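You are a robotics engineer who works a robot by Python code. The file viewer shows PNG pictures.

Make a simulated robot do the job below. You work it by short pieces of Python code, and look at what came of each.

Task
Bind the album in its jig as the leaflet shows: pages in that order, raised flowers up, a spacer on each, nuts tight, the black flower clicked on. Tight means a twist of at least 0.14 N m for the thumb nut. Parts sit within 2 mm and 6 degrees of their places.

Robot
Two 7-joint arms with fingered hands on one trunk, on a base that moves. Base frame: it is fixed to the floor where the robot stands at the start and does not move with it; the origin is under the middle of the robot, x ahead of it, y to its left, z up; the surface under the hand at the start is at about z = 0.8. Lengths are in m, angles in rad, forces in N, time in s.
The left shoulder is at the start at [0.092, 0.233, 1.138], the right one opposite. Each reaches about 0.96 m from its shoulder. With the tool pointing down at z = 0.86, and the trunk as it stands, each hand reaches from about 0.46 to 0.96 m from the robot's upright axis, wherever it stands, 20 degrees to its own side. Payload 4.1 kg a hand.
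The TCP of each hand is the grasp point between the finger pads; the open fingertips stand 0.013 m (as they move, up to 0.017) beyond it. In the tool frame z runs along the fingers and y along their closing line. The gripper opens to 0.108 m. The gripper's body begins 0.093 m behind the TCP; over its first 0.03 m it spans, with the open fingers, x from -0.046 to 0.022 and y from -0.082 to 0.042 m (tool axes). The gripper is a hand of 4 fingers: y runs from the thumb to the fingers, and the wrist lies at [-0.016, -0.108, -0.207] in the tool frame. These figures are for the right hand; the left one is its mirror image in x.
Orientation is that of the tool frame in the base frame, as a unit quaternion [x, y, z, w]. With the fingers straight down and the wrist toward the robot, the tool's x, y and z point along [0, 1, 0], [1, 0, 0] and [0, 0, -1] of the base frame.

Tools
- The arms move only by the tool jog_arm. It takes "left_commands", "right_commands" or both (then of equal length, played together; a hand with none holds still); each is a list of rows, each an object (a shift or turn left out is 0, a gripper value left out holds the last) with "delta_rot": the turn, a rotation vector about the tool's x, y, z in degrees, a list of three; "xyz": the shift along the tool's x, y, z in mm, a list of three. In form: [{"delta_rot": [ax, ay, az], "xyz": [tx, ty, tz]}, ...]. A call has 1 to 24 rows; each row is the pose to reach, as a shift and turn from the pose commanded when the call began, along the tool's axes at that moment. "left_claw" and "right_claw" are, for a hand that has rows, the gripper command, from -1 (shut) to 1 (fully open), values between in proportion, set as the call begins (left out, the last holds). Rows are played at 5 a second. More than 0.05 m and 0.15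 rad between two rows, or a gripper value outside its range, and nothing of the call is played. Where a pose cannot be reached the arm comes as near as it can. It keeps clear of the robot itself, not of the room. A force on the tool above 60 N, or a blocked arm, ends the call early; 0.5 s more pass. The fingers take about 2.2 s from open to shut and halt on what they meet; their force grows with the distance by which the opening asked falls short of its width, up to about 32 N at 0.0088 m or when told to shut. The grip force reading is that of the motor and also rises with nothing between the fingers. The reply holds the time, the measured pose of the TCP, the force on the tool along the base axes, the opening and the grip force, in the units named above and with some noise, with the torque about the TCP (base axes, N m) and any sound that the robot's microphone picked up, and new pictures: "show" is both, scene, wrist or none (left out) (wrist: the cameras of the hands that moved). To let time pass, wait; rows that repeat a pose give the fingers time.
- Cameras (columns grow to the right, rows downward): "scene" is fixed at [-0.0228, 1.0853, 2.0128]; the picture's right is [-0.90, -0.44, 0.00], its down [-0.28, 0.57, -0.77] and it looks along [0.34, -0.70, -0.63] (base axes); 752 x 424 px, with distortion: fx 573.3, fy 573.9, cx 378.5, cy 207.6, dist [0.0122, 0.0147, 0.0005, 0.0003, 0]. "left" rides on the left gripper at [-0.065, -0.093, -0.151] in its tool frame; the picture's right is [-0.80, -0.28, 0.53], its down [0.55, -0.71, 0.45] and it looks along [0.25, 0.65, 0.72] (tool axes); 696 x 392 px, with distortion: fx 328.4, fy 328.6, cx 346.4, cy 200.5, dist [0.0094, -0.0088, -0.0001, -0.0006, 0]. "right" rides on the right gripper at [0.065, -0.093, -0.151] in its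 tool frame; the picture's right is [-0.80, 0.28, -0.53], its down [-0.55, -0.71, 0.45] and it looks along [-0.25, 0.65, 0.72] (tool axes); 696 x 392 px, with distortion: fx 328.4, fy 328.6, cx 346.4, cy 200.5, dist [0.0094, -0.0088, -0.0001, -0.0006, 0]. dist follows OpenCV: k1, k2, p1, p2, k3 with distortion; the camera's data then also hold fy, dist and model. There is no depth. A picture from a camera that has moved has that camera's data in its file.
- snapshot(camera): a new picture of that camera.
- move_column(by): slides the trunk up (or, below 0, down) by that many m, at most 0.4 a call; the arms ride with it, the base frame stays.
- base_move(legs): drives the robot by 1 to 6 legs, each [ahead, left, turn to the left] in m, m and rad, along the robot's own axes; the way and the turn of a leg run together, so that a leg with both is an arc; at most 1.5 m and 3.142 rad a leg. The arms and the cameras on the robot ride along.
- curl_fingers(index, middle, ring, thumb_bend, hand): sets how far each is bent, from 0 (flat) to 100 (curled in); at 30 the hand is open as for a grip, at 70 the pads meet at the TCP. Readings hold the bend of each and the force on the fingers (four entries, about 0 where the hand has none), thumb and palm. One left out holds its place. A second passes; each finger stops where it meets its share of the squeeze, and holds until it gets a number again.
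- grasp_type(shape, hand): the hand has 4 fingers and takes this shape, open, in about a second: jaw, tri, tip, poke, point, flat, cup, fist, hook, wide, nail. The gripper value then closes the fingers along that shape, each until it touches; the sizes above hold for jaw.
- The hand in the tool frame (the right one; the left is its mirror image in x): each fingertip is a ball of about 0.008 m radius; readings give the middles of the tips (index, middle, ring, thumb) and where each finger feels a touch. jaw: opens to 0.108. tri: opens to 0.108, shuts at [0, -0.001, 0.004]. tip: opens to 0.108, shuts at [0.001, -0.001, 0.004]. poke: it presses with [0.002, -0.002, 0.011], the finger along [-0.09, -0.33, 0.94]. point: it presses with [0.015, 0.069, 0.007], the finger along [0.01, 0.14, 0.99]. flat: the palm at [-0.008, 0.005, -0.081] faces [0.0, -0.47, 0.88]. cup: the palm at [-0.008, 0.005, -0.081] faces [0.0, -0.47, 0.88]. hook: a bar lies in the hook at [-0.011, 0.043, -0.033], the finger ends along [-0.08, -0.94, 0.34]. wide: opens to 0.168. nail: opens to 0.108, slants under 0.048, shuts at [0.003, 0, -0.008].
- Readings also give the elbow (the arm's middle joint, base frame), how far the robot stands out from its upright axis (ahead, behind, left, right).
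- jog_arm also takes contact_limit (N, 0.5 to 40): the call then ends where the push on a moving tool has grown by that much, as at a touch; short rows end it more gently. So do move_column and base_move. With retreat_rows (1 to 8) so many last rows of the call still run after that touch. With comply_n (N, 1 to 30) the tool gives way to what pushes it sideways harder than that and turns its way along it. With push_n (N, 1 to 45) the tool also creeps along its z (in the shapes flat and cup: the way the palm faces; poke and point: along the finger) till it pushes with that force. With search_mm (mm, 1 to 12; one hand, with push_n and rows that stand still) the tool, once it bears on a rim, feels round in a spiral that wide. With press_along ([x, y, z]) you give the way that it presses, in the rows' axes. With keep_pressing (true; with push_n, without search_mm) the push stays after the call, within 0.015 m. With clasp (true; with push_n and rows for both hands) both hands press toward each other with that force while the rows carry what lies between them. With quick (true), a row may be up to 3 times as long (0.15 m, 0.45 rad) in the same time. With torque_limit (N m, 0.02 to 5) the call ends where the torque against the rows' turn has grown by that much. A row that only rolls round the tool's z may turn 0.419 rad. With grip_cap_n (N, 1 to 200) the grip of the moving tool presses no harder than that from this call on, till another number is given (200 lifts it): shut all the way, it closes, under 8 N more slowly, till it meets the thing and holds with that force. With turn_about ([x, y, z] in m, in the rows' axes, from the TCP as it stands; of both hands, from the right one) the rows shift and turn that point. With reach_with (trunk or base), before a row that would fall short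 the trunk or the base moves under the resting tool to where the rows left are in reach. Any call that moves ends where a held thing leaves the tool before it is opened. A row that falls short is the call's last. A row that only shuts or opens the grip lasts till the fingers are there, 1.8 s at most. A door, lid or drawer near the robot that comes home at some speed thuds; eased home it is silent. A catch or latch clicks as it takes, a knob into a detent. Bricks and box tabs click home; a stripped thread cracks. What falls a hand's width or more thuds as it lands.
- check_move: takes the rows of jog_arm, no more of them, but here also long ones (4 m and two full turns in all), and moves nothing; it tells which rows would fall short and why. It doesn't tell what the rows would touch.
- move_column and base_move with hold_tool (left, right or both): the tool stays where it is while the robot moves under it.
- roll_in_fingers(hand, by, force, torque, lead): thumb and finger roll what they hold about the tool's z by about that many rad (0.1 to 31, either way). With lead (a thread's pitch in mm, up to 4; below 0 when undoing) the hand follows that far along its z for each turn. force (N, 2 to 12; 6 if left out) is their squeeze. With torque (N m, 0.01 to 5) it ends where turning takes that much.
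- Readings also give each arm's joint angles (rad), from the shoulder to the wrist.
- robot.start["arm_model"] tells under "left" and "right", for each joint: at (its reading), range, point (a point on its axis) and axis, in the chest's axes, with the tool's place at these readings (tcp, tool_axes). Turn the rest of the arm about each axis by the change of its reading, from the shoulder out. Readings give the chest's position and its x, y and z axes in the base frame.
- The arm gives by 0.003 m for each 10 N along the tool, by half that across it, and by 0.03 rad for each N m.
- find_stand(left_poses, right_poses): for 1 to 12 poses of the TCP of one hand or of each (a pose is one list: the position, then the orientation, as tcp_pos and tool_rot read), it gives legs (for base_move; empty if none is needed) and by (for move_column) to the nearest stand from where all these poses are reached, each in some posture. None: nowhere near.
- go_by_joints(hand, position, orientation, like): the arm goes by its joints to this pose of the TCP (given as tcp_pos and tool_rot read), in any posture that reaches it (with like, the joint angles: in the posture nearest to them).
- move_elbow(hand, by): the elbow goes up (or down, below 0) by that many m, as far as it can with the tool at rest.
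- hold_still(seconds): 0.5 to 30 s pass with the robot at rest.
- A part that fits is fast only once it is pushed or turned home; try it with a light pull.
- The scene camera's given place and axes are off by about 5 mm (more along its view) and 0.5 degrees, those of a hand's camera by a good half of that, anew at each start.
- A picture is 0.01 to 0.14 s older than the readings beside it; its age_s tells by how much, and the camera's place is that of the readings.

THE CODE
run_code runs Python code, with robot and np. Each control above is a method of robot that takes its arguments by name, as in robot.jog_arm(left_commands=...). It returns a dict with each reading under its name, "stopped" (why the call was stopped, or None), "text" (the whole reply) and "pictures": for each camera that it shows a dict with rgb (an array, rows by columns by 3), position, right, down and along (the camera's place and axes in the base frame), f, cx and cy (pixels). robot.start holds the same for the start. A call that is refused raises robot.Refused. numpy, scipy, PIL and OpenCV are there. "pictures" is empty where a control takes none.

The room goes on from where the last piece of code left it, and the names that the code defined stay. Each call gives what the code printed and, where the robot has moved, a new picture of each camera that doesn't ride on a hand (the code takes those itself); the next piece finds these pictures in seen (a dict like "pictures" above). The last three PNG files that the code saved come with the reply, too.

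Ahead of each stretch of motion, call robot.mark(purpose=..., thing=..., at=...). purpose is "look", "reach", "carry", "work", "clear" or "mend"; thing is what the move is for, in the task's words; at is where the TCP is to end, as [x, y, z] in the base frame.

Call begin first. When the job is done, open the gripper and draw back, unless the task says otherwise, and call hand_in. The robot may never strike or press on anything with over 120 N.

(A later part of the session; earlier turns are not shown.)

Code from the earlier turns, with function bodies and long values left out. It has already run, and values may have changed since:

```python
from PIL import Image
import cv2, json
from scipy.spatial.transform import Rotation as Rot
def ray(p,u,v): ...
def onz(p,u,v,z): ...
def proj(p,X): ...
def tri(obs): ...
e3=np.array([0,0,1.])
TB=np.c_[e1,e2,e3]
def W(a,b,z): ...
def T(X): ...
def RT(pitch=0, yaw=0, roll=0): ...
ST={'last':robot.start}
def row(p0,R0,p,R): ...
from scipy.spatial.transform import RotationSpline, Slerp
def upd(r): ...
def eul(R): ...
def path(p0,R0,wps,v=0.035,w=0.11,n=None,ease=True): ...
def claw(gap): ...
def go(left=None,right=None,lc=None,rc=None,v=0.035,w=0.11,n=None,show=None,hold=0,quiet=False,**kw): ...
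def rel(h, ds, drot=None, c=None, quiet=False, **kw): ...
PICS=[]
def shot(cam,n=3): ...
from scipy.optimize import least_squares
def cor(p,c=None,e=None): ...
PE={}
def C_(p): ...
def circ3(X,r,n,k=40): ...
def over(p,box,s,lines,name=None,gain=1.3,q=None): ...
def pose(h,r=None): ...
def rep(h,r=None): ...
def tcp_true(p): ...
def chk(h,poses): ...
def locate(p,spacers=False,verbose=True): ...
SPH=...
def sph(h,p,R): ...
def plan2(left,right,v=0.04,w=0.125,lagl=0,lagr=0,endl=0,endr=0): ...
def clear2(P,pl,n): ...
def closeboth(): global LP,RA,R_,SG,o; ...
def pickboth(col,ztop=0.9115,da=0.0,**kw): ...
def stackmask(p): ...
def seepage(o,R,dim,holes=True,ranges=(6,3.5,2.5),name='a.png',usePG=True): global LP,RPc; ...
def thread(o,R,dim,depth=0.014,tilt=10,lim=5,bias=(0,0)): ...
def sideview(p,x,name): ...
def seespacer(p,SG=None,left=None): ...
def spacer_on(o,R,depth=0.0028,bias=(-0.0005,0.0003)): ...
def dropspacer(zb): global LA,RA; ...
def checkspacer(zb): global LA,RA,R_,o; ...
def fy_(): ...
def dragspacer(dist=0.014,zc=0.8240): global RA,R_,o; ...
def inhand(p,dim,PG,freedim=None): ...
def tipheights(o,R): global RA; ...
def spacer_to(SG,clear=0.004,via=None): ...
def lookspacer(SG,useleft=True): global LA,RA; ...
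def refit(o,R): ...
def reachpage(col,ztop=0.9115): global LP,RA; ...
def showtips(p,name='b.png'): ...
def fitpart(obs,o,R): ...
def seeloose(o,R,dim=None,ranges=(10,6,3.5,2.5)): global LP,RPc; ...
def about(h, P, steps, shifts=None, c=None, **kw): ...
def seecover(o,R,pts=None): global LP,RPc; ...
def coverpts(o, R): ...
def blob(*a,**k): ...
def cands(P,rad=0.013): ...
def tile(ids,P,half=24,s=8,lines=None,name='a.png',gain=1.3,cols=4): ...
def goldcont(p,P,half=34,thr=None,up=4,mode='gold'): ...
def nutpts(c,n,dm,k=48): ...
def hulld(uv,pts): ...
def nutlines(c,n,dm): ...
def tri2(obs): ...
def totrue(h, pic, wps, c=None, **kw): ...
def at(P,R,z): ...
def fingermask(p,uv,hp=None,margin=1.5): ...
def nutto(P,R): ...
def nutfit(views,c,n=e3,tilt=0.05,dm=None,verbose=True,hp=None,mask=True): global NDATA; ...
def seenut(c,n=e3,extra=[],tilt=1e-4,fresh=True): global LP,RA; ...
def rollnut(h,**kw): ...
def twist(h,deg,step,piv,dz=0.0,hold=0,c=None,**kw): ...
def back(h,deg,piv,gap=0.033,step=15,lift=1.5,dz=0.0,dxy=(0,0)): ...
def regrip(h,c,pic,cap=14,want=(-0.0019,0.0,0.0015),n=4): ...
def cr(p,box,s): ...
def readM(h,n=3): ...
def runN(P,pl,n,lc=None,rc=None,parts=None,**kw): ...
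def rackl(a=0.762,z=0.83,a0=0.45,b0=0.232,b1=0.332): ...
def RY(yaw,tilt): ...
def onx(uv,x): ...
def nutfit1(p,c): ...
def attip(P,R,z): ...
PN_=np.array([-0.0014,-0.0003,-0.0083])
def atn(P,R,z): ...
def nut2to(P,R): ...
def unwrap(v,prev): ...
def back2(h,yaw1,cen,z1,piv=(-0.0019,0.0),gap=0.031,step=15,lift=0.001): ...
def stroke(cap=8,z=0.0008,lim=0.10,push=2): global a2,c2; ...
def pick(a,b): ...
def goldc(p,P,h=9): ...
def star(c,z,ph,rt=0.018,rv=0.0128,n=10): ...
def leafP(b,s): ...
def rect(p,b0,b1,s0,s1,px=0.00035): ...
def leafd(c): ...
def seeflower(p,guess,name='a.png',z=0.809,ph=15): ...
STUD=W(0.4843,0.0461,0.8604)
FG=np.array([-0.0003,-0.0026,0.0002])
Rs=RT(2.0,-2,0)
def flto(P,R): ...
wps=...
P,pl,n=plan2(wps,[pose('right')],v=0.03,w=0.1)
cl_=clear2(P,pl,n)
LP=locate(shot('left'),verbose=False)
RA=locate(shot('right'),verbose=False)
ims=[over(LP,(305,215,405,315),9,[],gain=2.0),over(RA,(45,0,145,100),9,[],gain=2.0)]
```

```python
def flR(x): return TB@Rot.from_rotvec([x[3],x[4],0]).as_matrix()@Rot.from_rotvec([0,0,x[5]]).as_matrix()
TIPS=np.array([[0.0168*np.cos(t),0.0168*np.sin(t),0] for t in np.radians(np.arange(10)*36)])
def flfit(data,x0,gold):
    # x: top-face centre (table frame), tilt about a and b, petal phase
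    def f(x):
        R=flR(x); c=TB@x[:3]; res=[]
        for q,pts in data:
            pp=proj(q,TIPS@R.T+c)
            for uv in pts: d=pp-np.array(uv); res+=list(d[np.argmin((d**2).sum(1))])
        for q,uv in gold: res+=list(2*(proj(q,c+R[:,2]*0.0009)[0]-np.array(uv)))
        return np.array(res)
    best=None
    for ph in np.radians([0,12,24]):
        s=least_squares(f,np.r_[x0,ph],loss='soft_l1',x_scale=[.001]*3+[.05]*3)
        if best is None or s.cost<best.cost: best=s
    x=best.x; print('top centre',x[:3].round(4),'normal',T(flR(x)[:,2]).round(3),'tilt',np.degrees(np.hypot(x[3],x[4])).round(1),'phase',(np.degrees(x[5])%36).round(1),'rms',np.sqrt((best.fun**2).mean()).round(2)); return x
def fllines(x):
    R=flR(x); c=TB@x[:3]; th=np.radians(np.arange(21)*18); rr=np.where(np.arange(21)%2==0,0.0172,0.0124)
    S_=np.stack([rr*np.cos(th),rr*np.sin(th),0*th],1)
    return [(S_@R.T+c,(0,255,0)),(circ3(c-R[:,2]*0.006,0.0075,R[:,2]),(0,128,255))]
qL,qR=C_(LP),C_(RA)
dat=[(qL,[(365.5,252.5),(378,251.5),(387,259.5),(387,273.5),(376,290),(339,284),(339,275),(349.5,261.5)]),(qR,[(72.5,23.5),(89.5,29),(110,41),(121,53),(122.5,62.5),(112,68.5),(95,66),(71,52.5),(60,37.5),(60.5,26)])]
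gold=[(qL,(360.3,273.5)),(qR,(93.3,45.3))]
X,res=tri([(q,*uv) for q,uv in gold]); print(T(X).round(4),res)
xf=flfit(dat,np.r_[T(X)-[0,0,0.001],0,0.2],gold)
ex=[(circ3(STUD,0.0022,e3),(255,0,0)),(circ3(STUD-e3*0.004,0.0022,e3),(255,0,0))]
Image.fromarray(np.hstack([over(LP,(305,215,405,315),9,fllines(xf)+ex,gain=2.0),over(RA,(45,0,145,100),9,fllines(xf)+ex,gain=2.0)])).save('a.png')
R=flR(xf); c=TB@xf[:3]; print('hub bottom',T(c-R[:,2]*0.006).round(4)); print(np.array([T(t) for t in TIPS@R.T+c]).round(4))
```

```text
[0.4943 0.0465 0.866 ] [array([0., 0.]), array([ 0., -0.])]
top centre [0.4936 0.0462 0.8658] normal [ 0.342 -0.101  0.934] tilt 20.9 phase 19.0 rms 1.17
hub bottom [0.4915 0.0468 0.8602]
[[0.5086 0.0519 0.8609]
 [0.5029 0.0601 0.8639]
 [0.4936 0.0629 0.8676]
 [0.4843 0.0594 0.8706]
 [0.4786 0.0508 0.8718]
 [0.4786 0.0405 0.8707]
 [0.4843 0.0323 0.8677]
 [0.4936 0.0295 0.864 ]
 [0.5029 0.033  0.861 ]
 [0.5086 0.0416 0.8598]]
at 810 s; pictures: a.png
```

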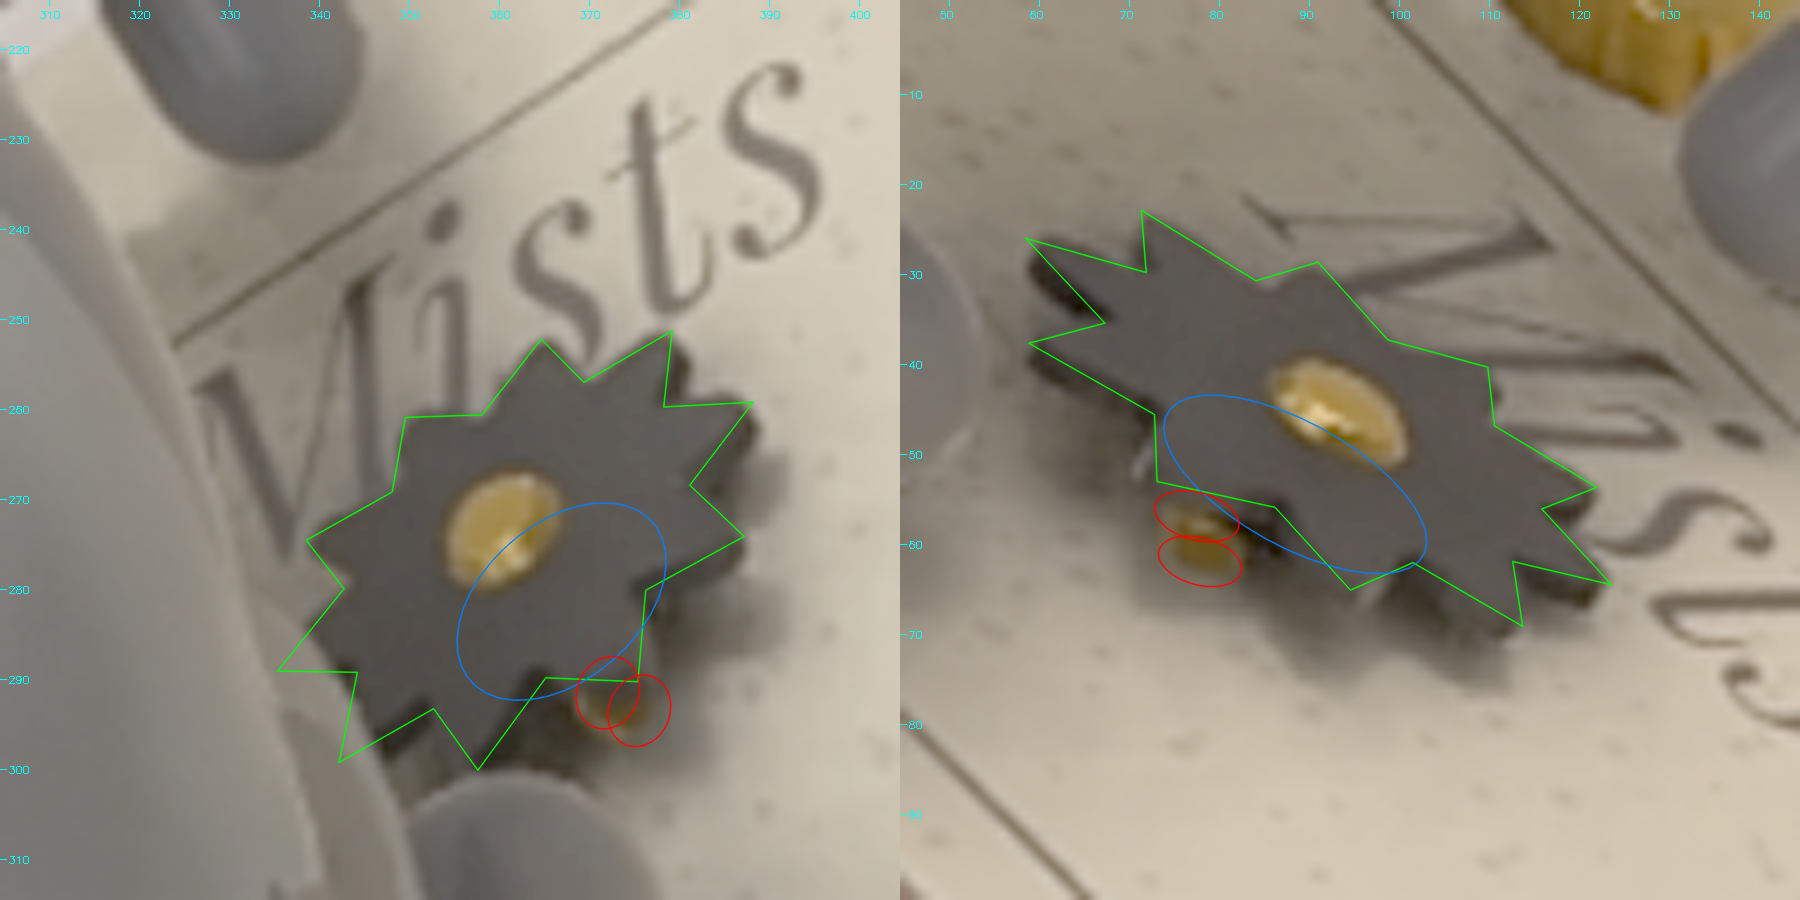

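```python
pr=[p for p in PICS if p['cam']=='right' and abs(p['rd']['t']-723.0)<0.2][0]; pl_=[p for p in PICS if p['cam']=='left' and abs(p['rd']['t']-723.0)<0.2][0]
tp,tR=tcp_true(pl_); q=C_(pr)
def onx2(uv,x):
    d=tR.T@ray(q,*uv); o=tR.T@(q['position']-tp); return o+d*(x-o[0])/d[0]
for nm,uv in [('ring PIP',(47.6,63.4)),('ring DIP',(114.4,44))]: print(nm,onx2(uv,0.038).round(4),onx2(uv,0.044).round(4))
print('thumb IP',onx2((162,67.6),0.009).round(4))
FT=W(0.4940,0.0466,0.8652); nF=TB@np.array([0.335,-0.099,0.937]); yawF=np.degrees(np.arctan2(-0.099,0.335))-90; print(yawF)
def RF(tilt,yaw=yawF,pitch=2.0): return RT(pitch,yaw,0)@Rot.from_rotvec([0,np.radians(tilt),0]).as_matrix()
for tl in (-14,14): print(tl,T(-RF(tl)[:,2]).round(3))
Rg=RF(-14); pg=FT+e3*0.0007-Rg@np.array([-0.001,-0.001,-0.0083])
for nm,x in [('ring PIP',(0.032,0.032,-0.036)),('mid PIP',(0.014,0.036,-0.033)),('idx PIP',(-0.002,0.058,-0.032)),('idx DIP',(-0.002,0.046,-0.014)),('thumb IP',(0,-0.055,-0.018))]:
    X=T(pg+Rg@np.array(x)); print(nm,X.round(4),[round(1000*np.linalg.norm(X-np.array([0.548,b,0.86]))) for b in (0.0054,0.0853)])
p0,R0_=pose('left')
wps=[(W(0.495,0.047,0.882),RT(2,-45,0)),(pg+e3*0.018,Rg),(pg,Rg)]
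pl=path(p0,R0_,wps,0.03,0.13); print(len(pl),chk('left',pl).split('\n')[0])
P,pl2,n=plan2(wps,[pose('right')],v=0.03,w=0.13); clear2(P,pl2,n);
```

```text
ring PIP [ 0.038   0.0167 -0.036 ] [ 0.044   0.0163 -0.0421]
ring DIP [ 0.038  -0.0091 -0.054 ] [ 0.044  -0.0084 -0.0594]
thumb IP [ 0.009  -0.0377 -0.0154]
-106.46358976552096
-14 [ 0.242 -0.036  0.97 ]
14 [-0.222  0.101  0.97 ]
ring PIP [0.522  0.0046 0.8859] [37, 89]
mid PIP [0.5034 0.006  0.8875] [52, 95]
idx PIP [ 0.4821 -0.0105  0.8912] [75, 120]
idx DIP [0.4811 0.0016 0.8733] [68, 108]
thumb IP [0.5126 0.0977 0.8732] [100, 40]
16 every row is in reach
[[ 37  50  63  78  93 107 111 108 105 102 100  98  96  95  95  97]
 [105 104 103 102 101 100  99  98  98  98  99 101 101 100  93  81]
 [ 15  17  19  21  22  24  25  26  28  29  30  30  30  29  26  15]]
at 810 s; pictures: scene
```

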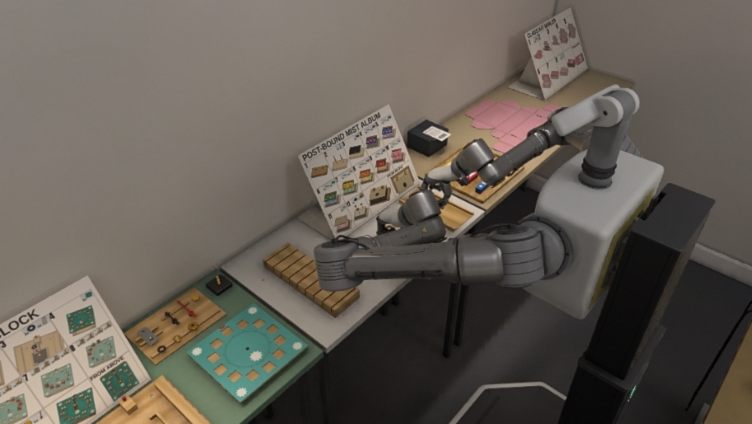

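```python
Rg=RF(-18); PF_=np.array([-0.001,-0.001,-0.0083]); pg=FT+e3*0.0007-Rg@PF_
robot.mark(purpose='mend',thing='black flower',at=[float(v) for v in pg])
r=go(left=[(W(0.495,0.047,0.878),RT(2,-45,0)@Rot.from_rotvec([0,np.radians(-4),0]).as_matrix()),(pg+e3*0.015,RF(-14,-95)),(pg+e3*0.008,Rg)],v=0.03,w=0.125,lc=claw(0.044),hold=1)
print(r['left_fingertips'],r['left_joint angles'])
LP=locate(shot('left'),verbose=False); RA=locate(shot('right'),verbose=False); print(PE.get(LP['id']))
tp,tR=tcp_true(LP); print('tcp',T(tp).round(4),'flower top in tool',(tR.T@(FT-tp)*1000).round(1))
xf2=xf.copy(); xf2[:3]=T(FT); u,v=np.round(proj(C_(LP),FT)[0]).astype(int)
Image.fromarray(np.hstack([over(LP,(u-50,v-50,u+50,v+50),9,fllines(xf2),gain=2.0),over(RA,(45,0,145,100),9,fllines(xf2),gain=2.0)])).save('a.png')
```

```text
left t 813.8 T [0.4917 0.0477 0.8671] pyr [   1.91 -107.11  -17.72] F [-0.4  0.1 -0.4] M [-0.01  0.02 -0.03] gap 0.0445 ff [0.1, 0.1, 0.0, 0.0, 0.0, 0.0] stop None
[[0.0002, 0.0302, -0.0065], [0.0088, -0.0045, -0.0513], [0.0276, -0.0088, -0.0605], [0.0012, -0.0298, -0.0086]] [1.765, 0.489, -2.557, 1.415, 0.339, 0.901, 1.127]
None
tcp [0.4917 0.0477 0.8671] flower top in tool [2.9 0.3 1.1]
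at 814 s; pictures: scene, a.png
```

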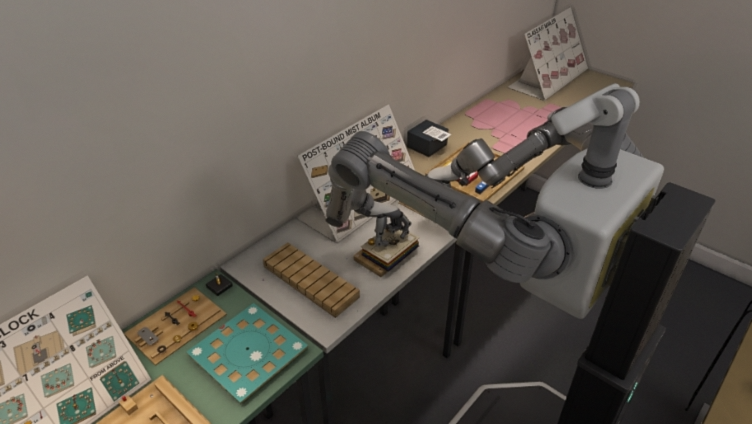

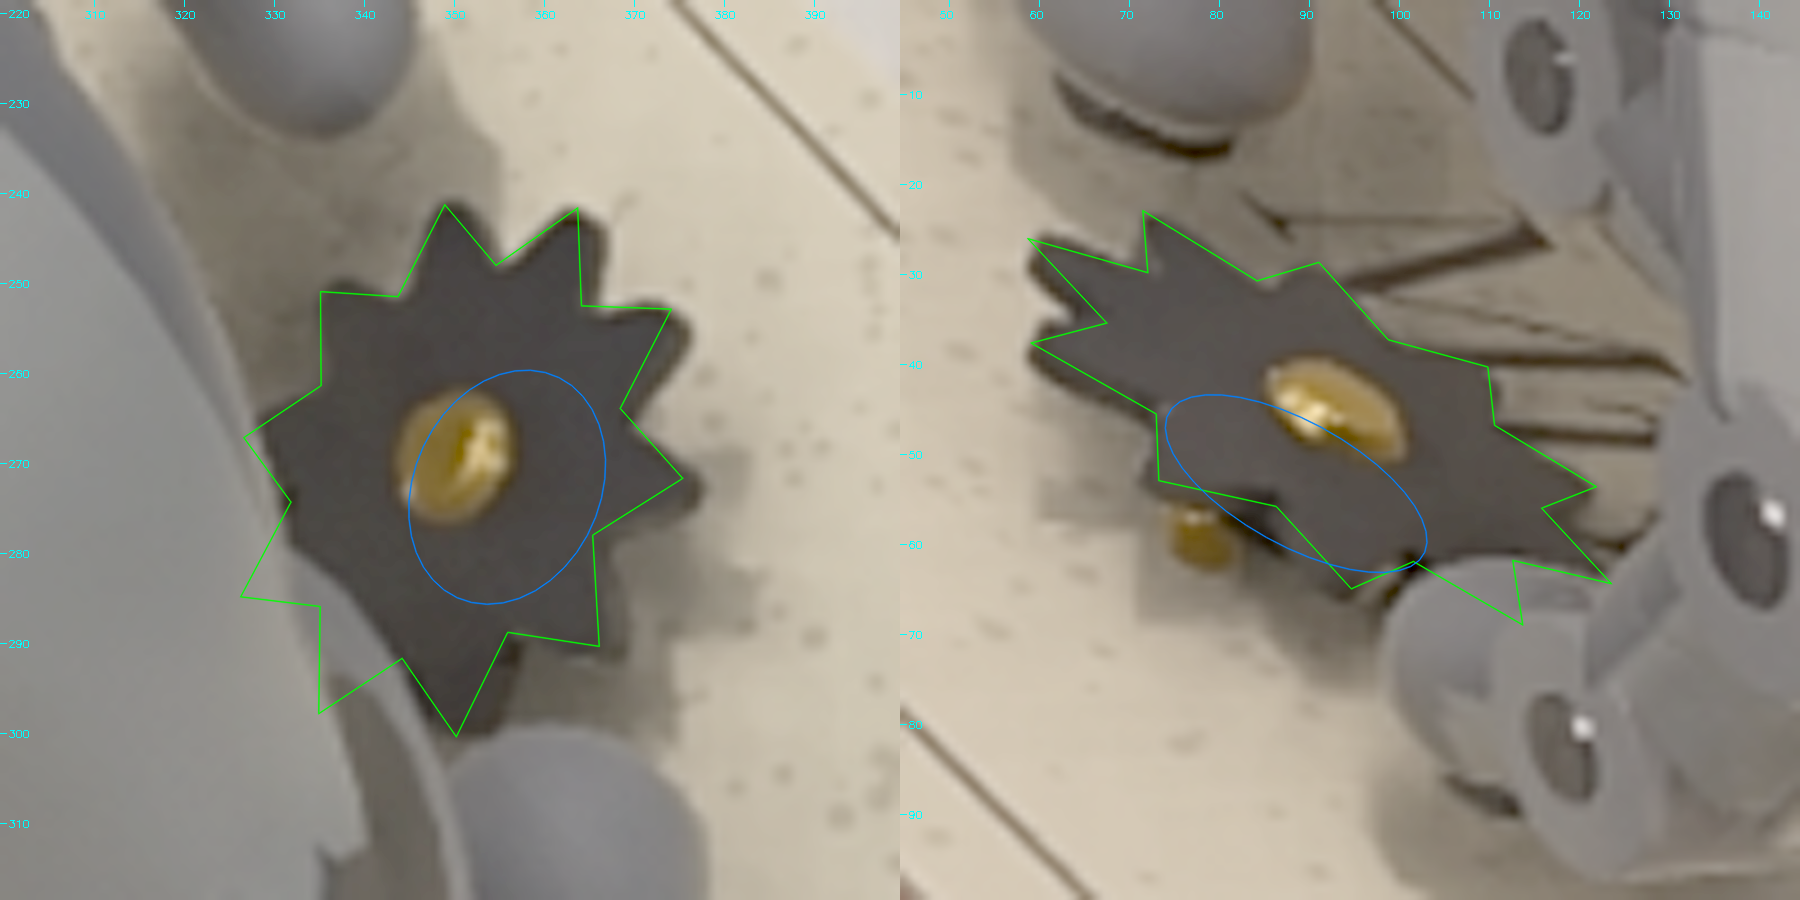

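```python
d=(tR.T@(FT-tp)-np.array([-0.0004,-0.0004,-0.0075]))*1000; print(d)
dn=tR.T@(-e3)*1000
p0,R0_=pose('left'); pg=p0+R0_@d/1000
Rl=Rot.from_rotvec(np.cross(nF,e3)/np.linalg.norm(np.cross(nF,e3))*np.radians(20)).as_matrix()@R0_
txt=chk('left',[(pg,R0_),(pg+e3*0.008,R0_),(STUD+e3*0.005,Rl),(STUD-e3*0.005,Rl)]); print(txt.split('\n')[0],eul(Rl))
if txt.startswith('every'):
    rows=[{'xyz':[float(v) for v in d-dn*z]} for z in (0.006,0.0035,0.0018,0.0018)]
    r=upd(robot.jog_arm(left_commands=rows,contact_limit=2.0)); rep('left')
    r=upd(robot.jog_arm(left_commands=[{'xyz':[0,0,0]}]*4,push_n=2,press_along=[float(v) for v in dn/1000])); rep('left')
    LP=shot('left'); RA=locate(shot('right'),verbose=False)
    gl=goldc(LP,FT+nF*0.0009,14); gr=goldc(RA,FT+nF*0.0009,12); print(gl,gr)
    tp,tR=tcp_true(LP); X,res=tri([(C_(LP),*gl),(C_(RA),*gr)]); print(T(X).round(4),res,'in tool',(tR.T@(X-tp)*1000).round(1),r['left_fingertips'])
    u,v=np.round(gl).astype(int)
    Image.fromarray(np.hstack([over(LP,(u-50,v-50,u+50,v+50),9,fllines(xf2),gain=2.0),over(RA,(45,0,145,100),9,fllines(xf2),gain=2.0)])).save('a.png')
```

```text
[3.33246341 0.70336354 8.57548568]
every row is in reach [   1.68 -107.08    2.28]
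left t 814.8 T [0.4931 0.0448 0.8599] pyr [   1.84 -106.89  -17.64] F [ 0.9 -0.4  0. ] M [ 0.    0.   -0.01] gap 0.0448 ff [0.0, 0.0, 0.1, 0.0, 0.0, 0.1] stop None
left t 815.8 T [0.4933 0.0444 0.8584] pyr [   1.7  -106.88  -17.64] F [-0.5  0.5  1.5] M [0.05 0.   0.01] gap 0.0449 ff [0.0, 0.1, 0.0, 0.0, 0.4, 0.0] stop None
  extra {'left_touch': [None, None, None, [0.0072, -0.025, -0.0018]]}
(np.float64(350.9705319556066), np.float64(269.0857252200536)) (np.float64(94.39267428121308), np.float64(47.185899960614414))
[0.4955 0.0477 0.863 ] [array([-0.3,  0. ]), array([-0.3,  0. ])] in tool [-0.3 -3.7 -4.9] [[0.0002, 0.0302, -0.0065], [0.0088, -0.0045, -0.0513], [0.0276, -0.0088, -0.0605], [0.0012, -0.0298, -0.0086]]
at 817 s; pictures: scene, a.png
```

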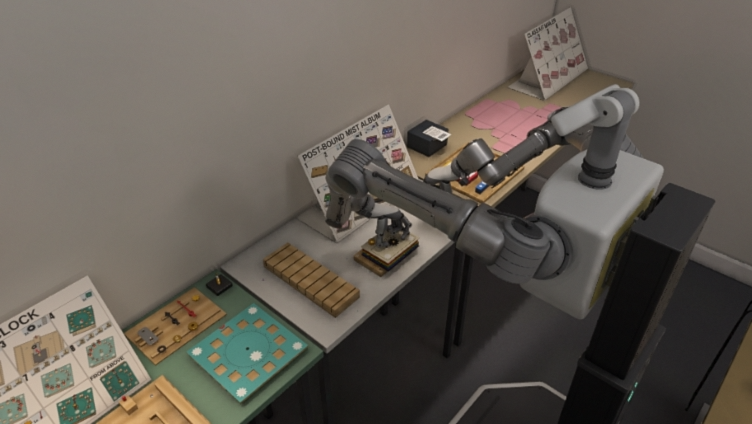

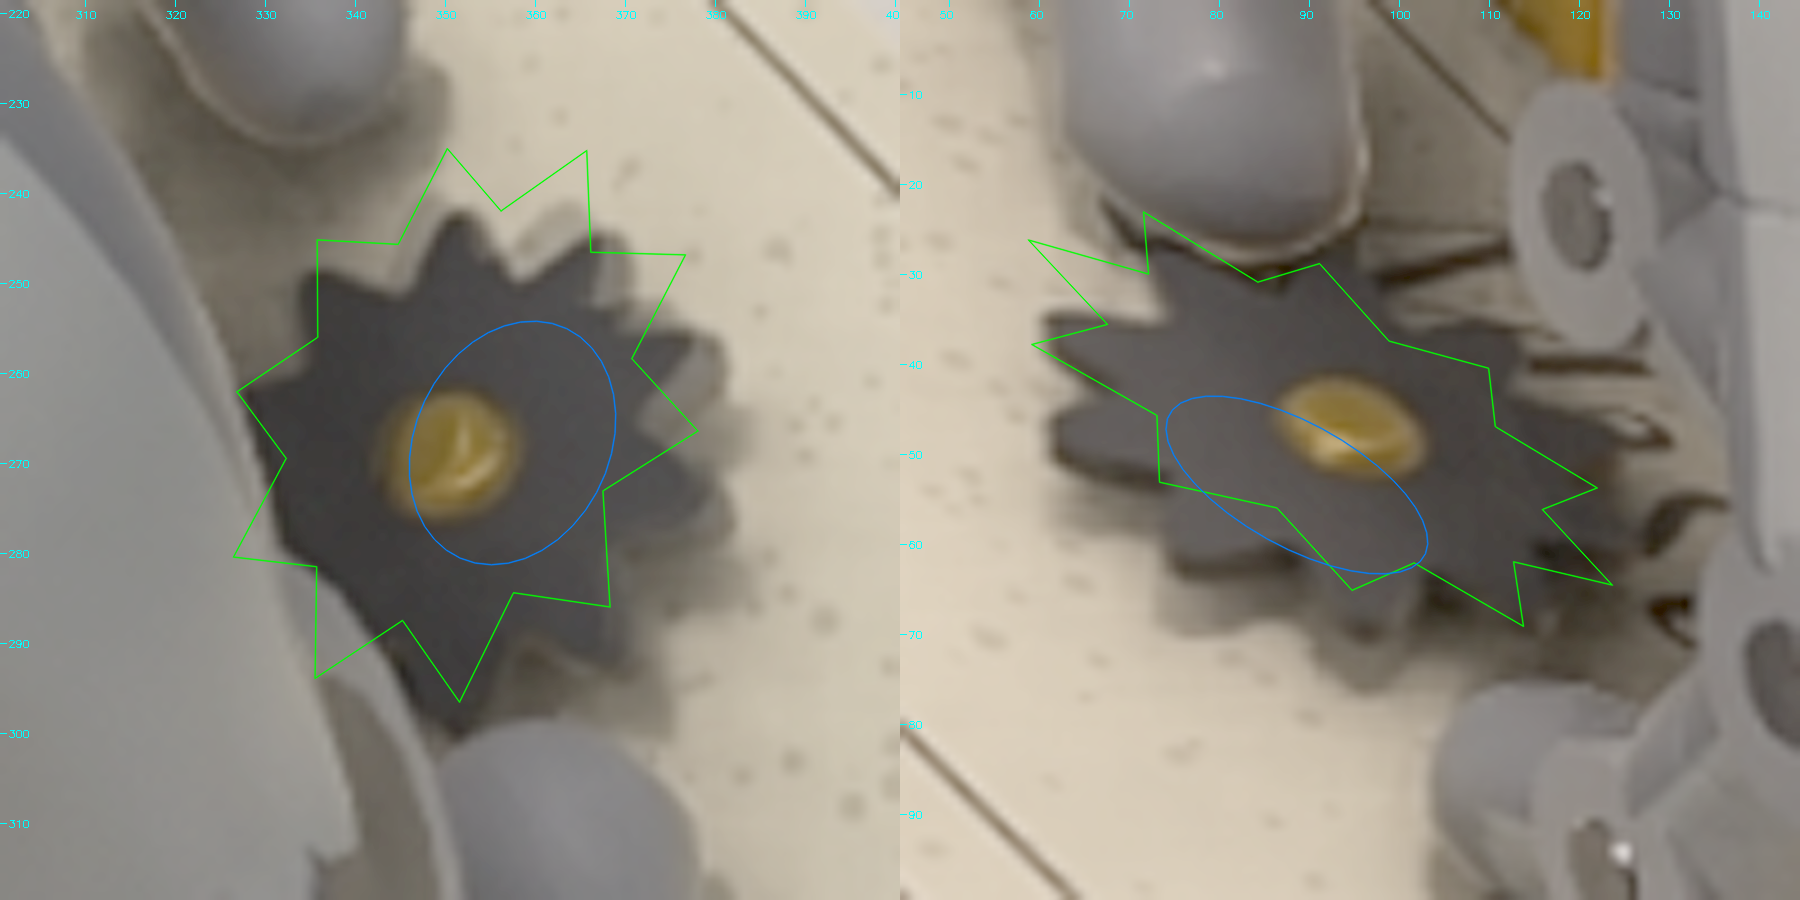

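```python
def seeflower2(guess,ph,nrm=e3,name='a.png'):
    global LP,RA
    LP=locate(shot('left'),verbose=False); RA=locate(shot('right'),verbose=False)
    gl=goldc(LP,guess,14); gr=goldc(RA,guess,12)
    tp,tR=tcp_true(LP); X,res=tri([(C_(LP),*gl),(C_(RA),*gr)]); print('gold',T(X).round(4),res,'in tool',(tR.T@(X-tp)*1000).round(1),'tcp',T(tp).round(4),'corr',LP['id'] in PE)
    n_=T(nrm); x=np.r_[T(X-nrm*0.0009),-n_[1],n_[0],np.radians(ph)]; ims=[]
    for p,uv in ((LP,gl),(RA,gr)):
        u,v=np.round(uv).astype(int); u=int(np.clip(u,50,646)); v=int(np.clip(v,50,342))
        ims.append(over(p,(u-50,v-50,u+50,v+50),9,fllines(x)+[(circ3(STUD,0.0022,e3),(255,0,0))],gain=2.0))
    Image.fromarray(np.hstack(ims)).save(name); return X
G=seeflower2(W(0.4955,0.0477,0.863),15)
```

```text
gold [0.4996 0.048  0.8639] [array([-2.4,  0.3]), array([-2.4,  0.1])] in tool [ 3.1 -5.  -6.8] tcp [0.4933 0.0444 0.8585] corr False
at 823 s; pictures: a.png
```

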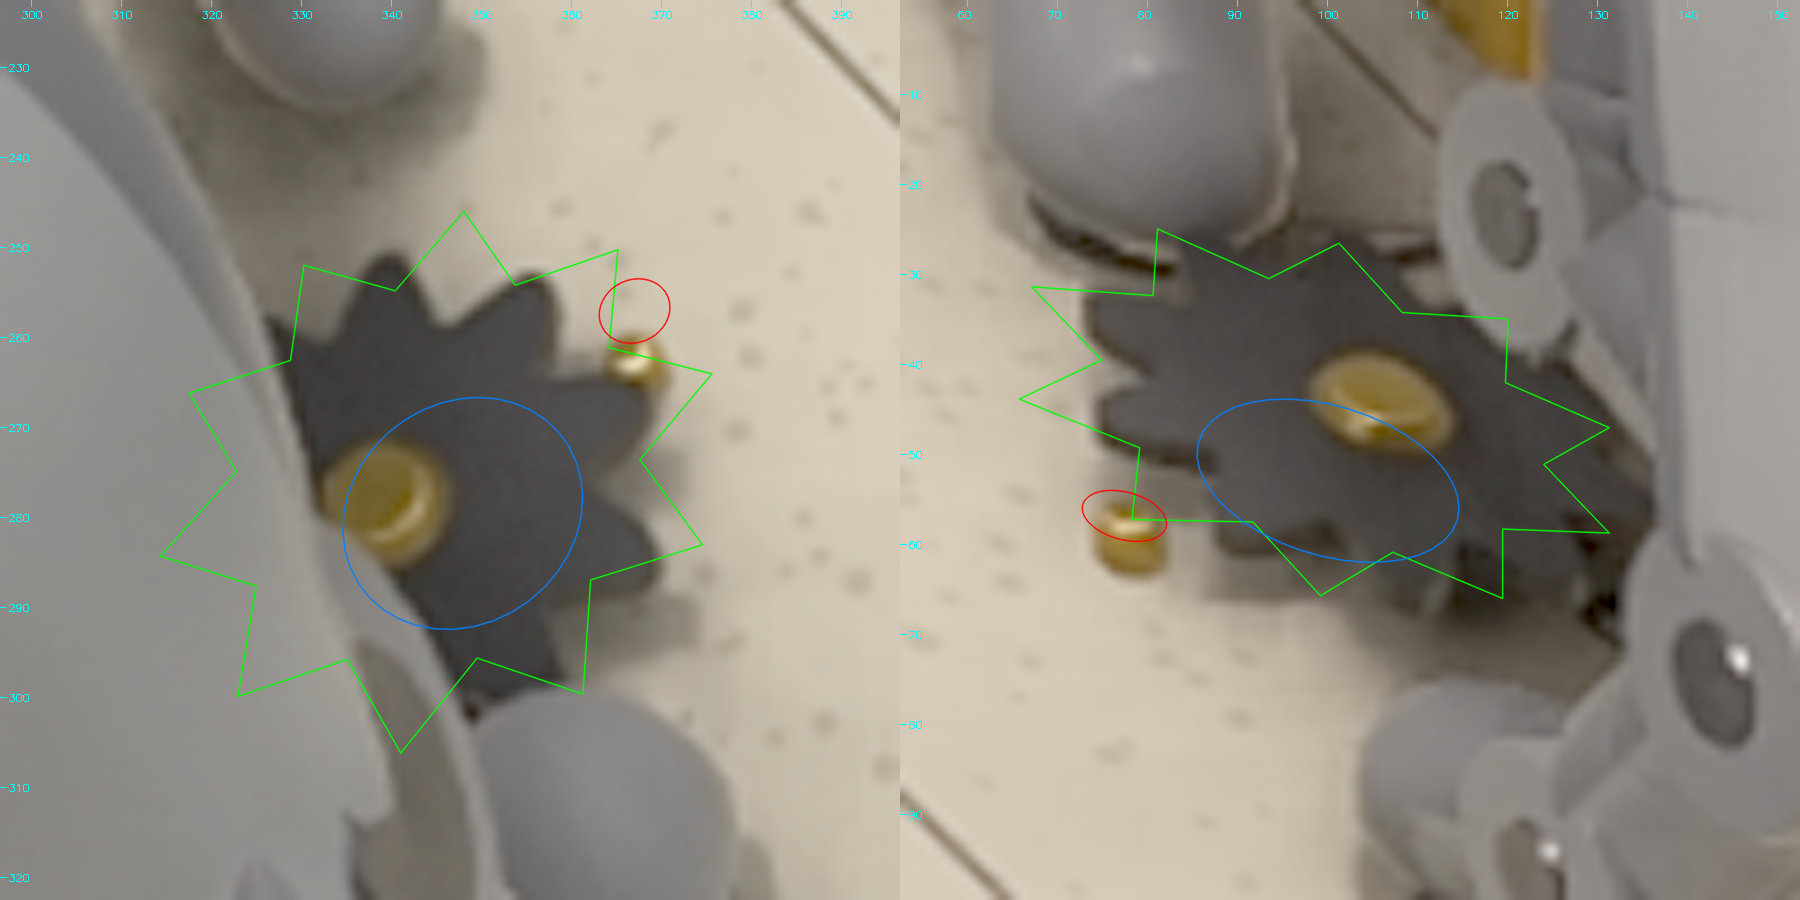

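```python
Ru=RT(2,-107,0); p0,R0_=pose('left')
tgt=W(0.5025,0.0475,0.8665)
sl=Slerp([0,1],Rot.from_matrix(np.array([R0_,Ru])))
rows=[row(p0,R0_,p0+e3*0.003+W(0,0.001,0),R0_)]+[row(p0,R0_,p0+e3*0.008*(1-s)+(tgt-p0)*s,sl(s).as_matrix()) for s in (0.2,0.5,0.8,1.0)]
r=upd(robot.jog_arm(left_commands=rows)); rep('left'); print(r['left_joint angles'])
def quick(cam):
    p=robot.snapshot(camera=cam)['pictures'][cam]; p['cam']=cam; p['id']=-1; return p
corrR=PE[RA['id']]
def flowerR(guess,z):
    p=quick('right'); q=cor(p,None,corrR); u,v=np.round(proj(q,guess)[0]).astype(int); h=16
    sub=p['rgb'][max(v-h,0):v+h+1,u-h:u+h+1].astype(float); w=np.clip((sub[...,0]-sub[...,2])-45,0,25); yy,xx=np.mgrid[:w.shape[0],:w.shape[1]]
    if w.sum()<200: return None,p
    return onz(q,u-h+(w*xx).sum()/w.sum(),max(v-h,0)+(w*yy).sum()/w.sum(),z),p
ps=[]
for k in range(2):
    X,p=flowerR(W(0.503,0.047,0.8632),0.8632); ps+=[p,quick('left')]; print(None if X is None else T(X).round(4))
Image.fromarray(np.vstack([np.hstack([cr(ps[1],(290,210,420,330),6),cr(ps[0],(40,0,170,120),6)]),np.hstack([cr(ps[3],(290,210,420,330),6),cr(ps[2],(40,0,170,120),6)])])).save('a.png')
```

```text
left t 828.3 T [0.5018 0.048  0.8664] pyr [ 2.2400e+00 -1.0709e+02 -2.0000e-02] F [-0.3  0.2 -0.3] M [0.02 0.01 0.02] gap 0.0446 ff [0.1, 0.1, 0.0, 0.0, 0.0, 0.0] stop None
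[1.639, 0.728, -2.246, 1.587, -0.051, 0.552, 1.173]
[0.5061 0.0481 0.8632]
[0.5061 0.0481 0.8632]
at 828 s; pictures: scene, a.png
```

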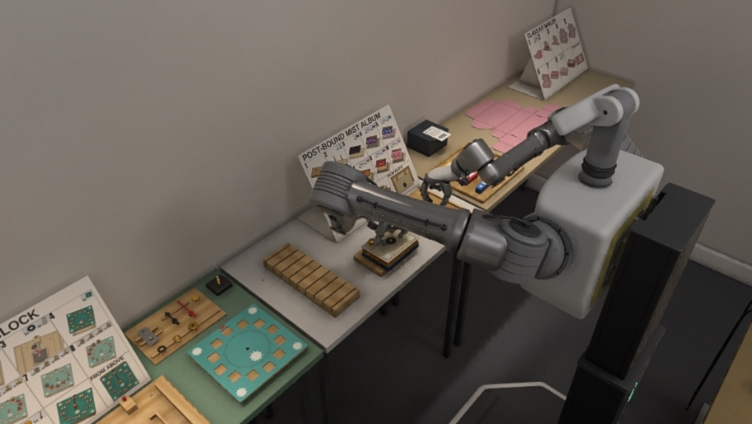

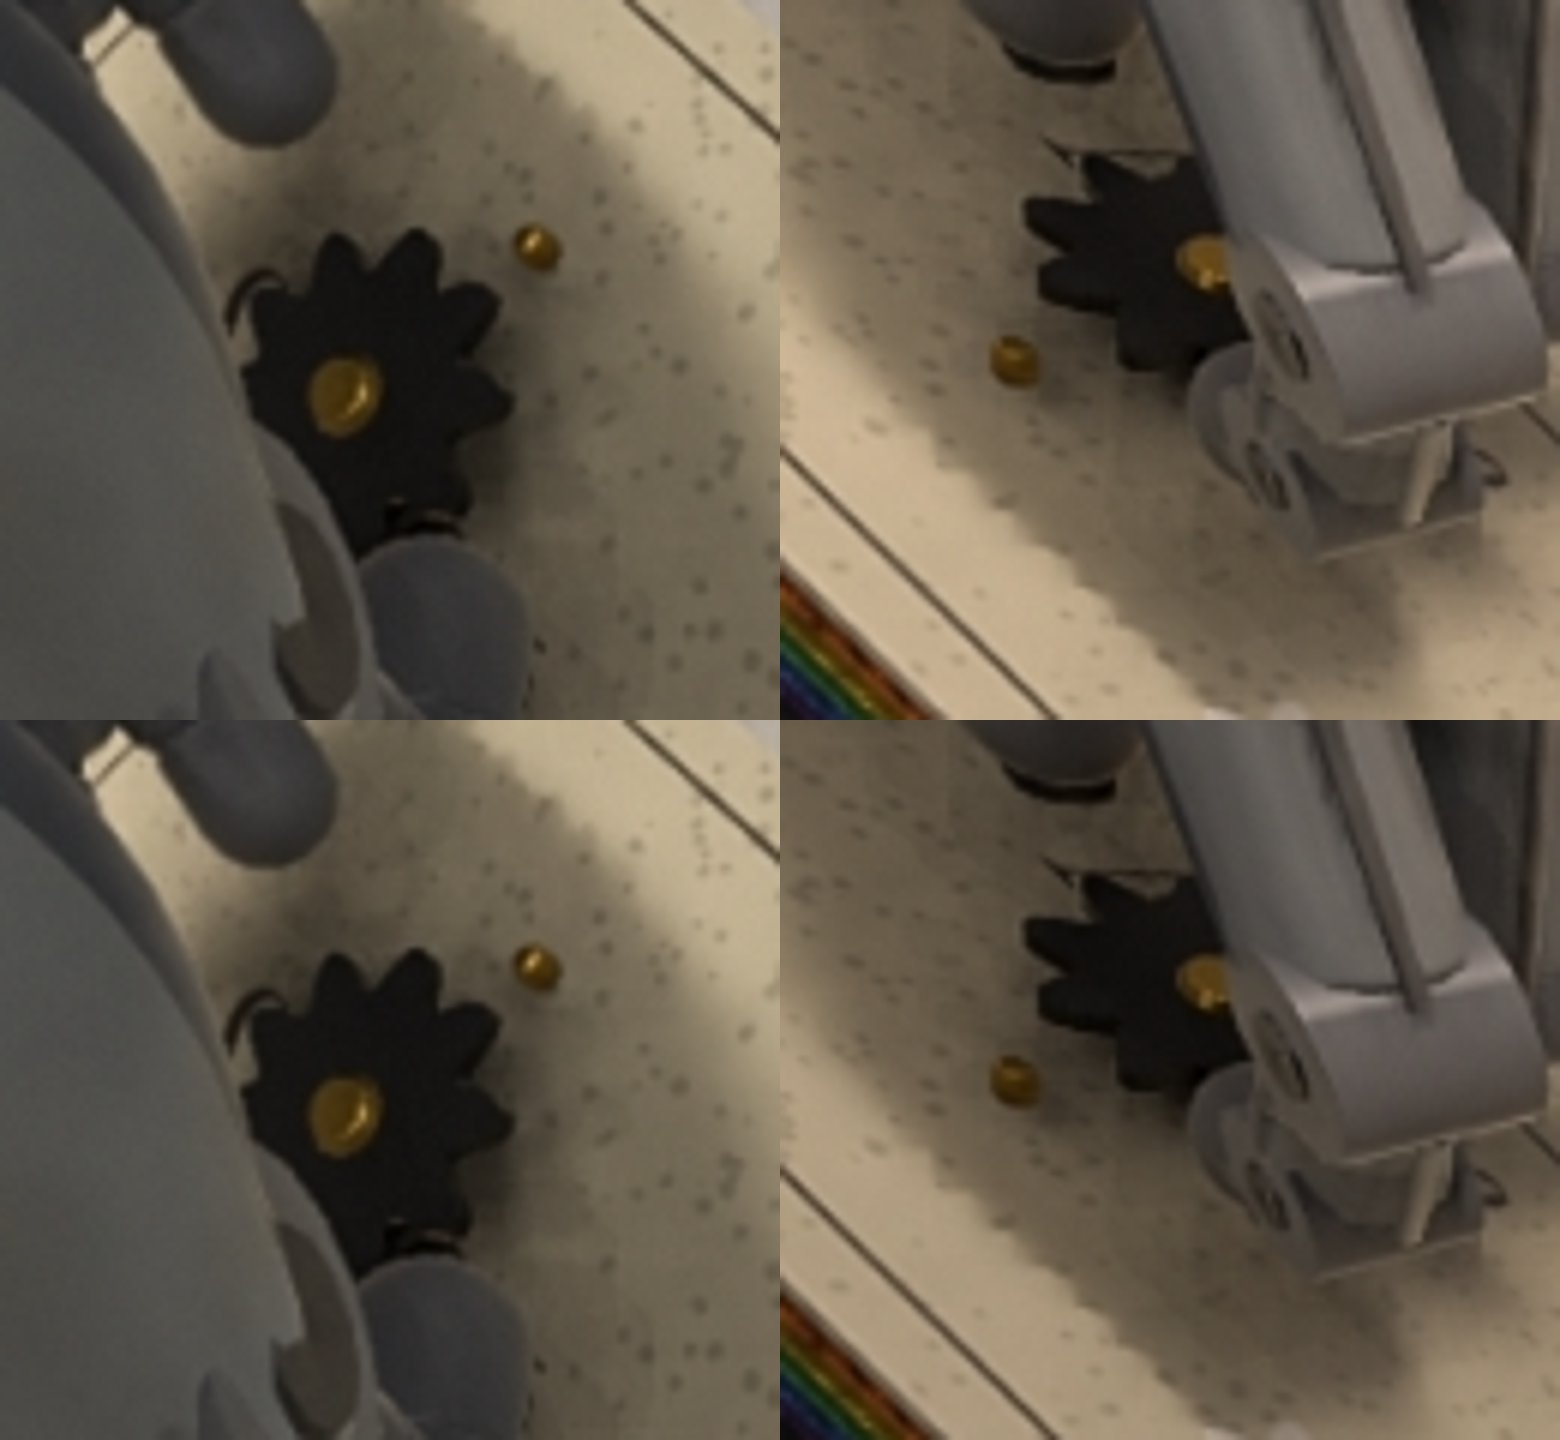

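```python
LP=shot('left'); q=C_(LP); tp,tR=tcp_true(LP)
def blob(p,uv,h,thr=25):
    u,v=np.round(uv).astype(int); sub=p['rgb'][v-h:v+h+1,u-h:u+h+1].astype(float)
    s=(sub[...,0]-sub[...,2])/(sub[...,0]+10); w=np.clip((s-0.45)/0.15,0,1); yy,xx=np.mgrid[:w.shape[0],:w.shape[1]]
    return np.array([u-h+(w*xx).sum()/w.sum(),v-h+(w*yy).sum()/w.sum()])
gl=blob(LP,(347.5,275.5),10); sl_=blob(LP,(379.5,251),7); print(gl,sl_)
zS=0.8585; zG=0.8560+0.0069
Sx=onz(q,*sl_,zS); Gx=onz(q,*gl,zG); print('stud',T(Sx).round(4),'gold',T(Gx).round(4),'tcp',T(tp).round(4))
def petalphase(p,c,z):
    q=C_(p); g=p['rgb'].astype(np.float32).mean(2); th=np.radians(np.arange(0,360,1.0))
    P_=np.array([c*[1,1,0]+W(0.0148*np.cos(t),0.0148*np.sin(t),z) for t in th]); w=proj(q,P_).astype(np.float32)
    val=cv2.remap(g,w[None,:,0],w[None,:,1],cv2.INTER_LINEAR)[0]; ok=(w[:,0]>350)&(w[:,1]<292)
    A=np.stack([np.ones(360),np.cos(10*th),np.sin(10*th),np.cos(th),np.sin(th)],1); k=np.linalg.lstsq(A[ok],-val[ok],rcond=None)[0]
    return np.degrees(np.arctan2(k[2],k[1]))/10%36
ph=petalphase(LP,Gx,zG-0.0015); print('phase',ph)
over(LP,(305,220,405,320),9,fllines(np.r_[T(Gx)-[0,0,0.0009],0,0.03,np.radians(ph)]),'a.png',gain=2.0)
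print('gold in tool',(tR.T@(Gx-tp)*1000).round(1))
```

```text
[347.25950722 275.07138859] [379.00779839 250.98230867]
stud [0.4862 0.0476 0.8585] gold [0.5081 0.0466 0.8629] tcp [0.5018 0.048  0.8664]
phase 25.01417170240984
gold in tool [ 6.4 -0.6  3.5]
at 828 s; pictures: a.png
```

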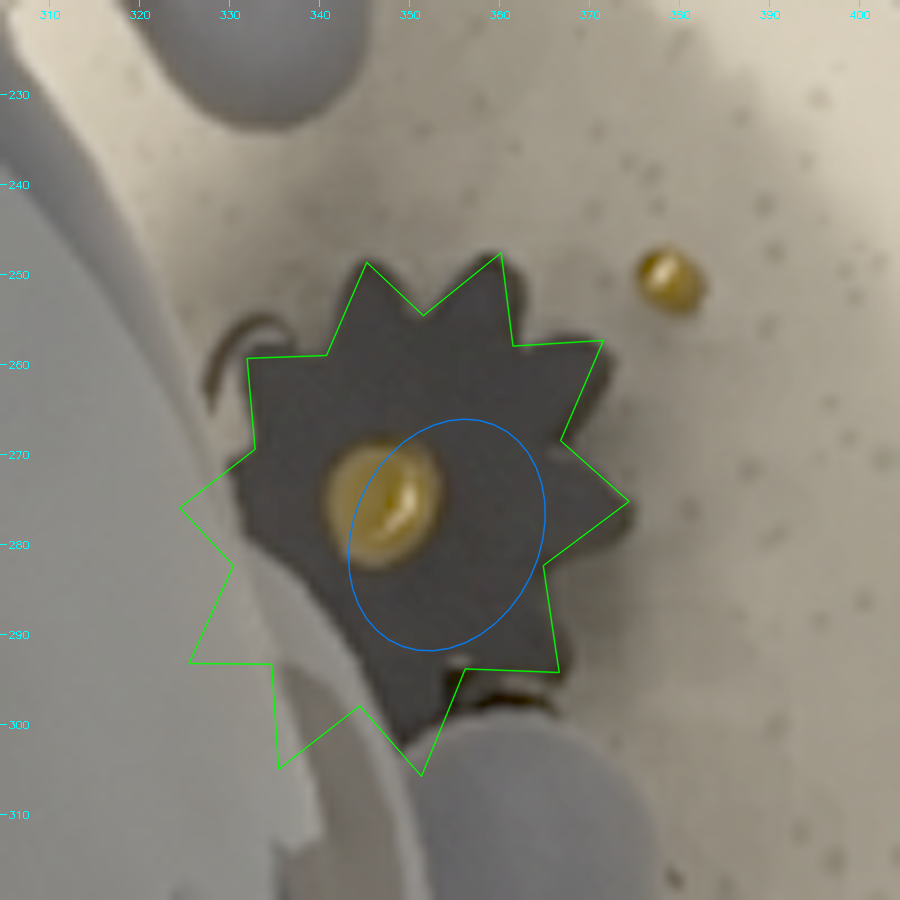

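```python
pl=quick('left'); pr=quick('right'); ps=quick('scene')
Image.fromarray(pl['rgb'].astype(np.uint8)).resize((1392,784),Image.BICUBIC).save('a.png')
Image.fromarray(pr['rgb'].astype(np.uint8)).resize((1392,784),Image.BICUBIC).save('b.png')
Image.fromarray(cr(pl,(300,150,480,330),6)).save('c.png')
rep('left'); print(ST['last']['left_fingertips'] if 'left_fingertips' in ST['last'] else [k for k in ST['last'] if k.startswith('left')])
print(PN_)
```

```text
left t 828.3 T [0.5018 0.048  0.8664] pyr [ 2.2400e+00 -1.0709e+02 -2.0000e-02] F [-0.3  0.2 -0.3] M [0.02 0.01 0.02] gap 0.0446 ff [0.1, 0.1, 0.0, 0.0, 0.0, 0.0] stop None
[[0.0002, 0.0302, -0.0065], [0.0088, -0.0045, -0.0513], [0.0276, -0.0088, -0.0605], [0.0012, -0.0298, -0.0086]]
[-0.0014 -0.0003 -0.0083]
at 828 s; pictures: a.png, b.png, c.png
```

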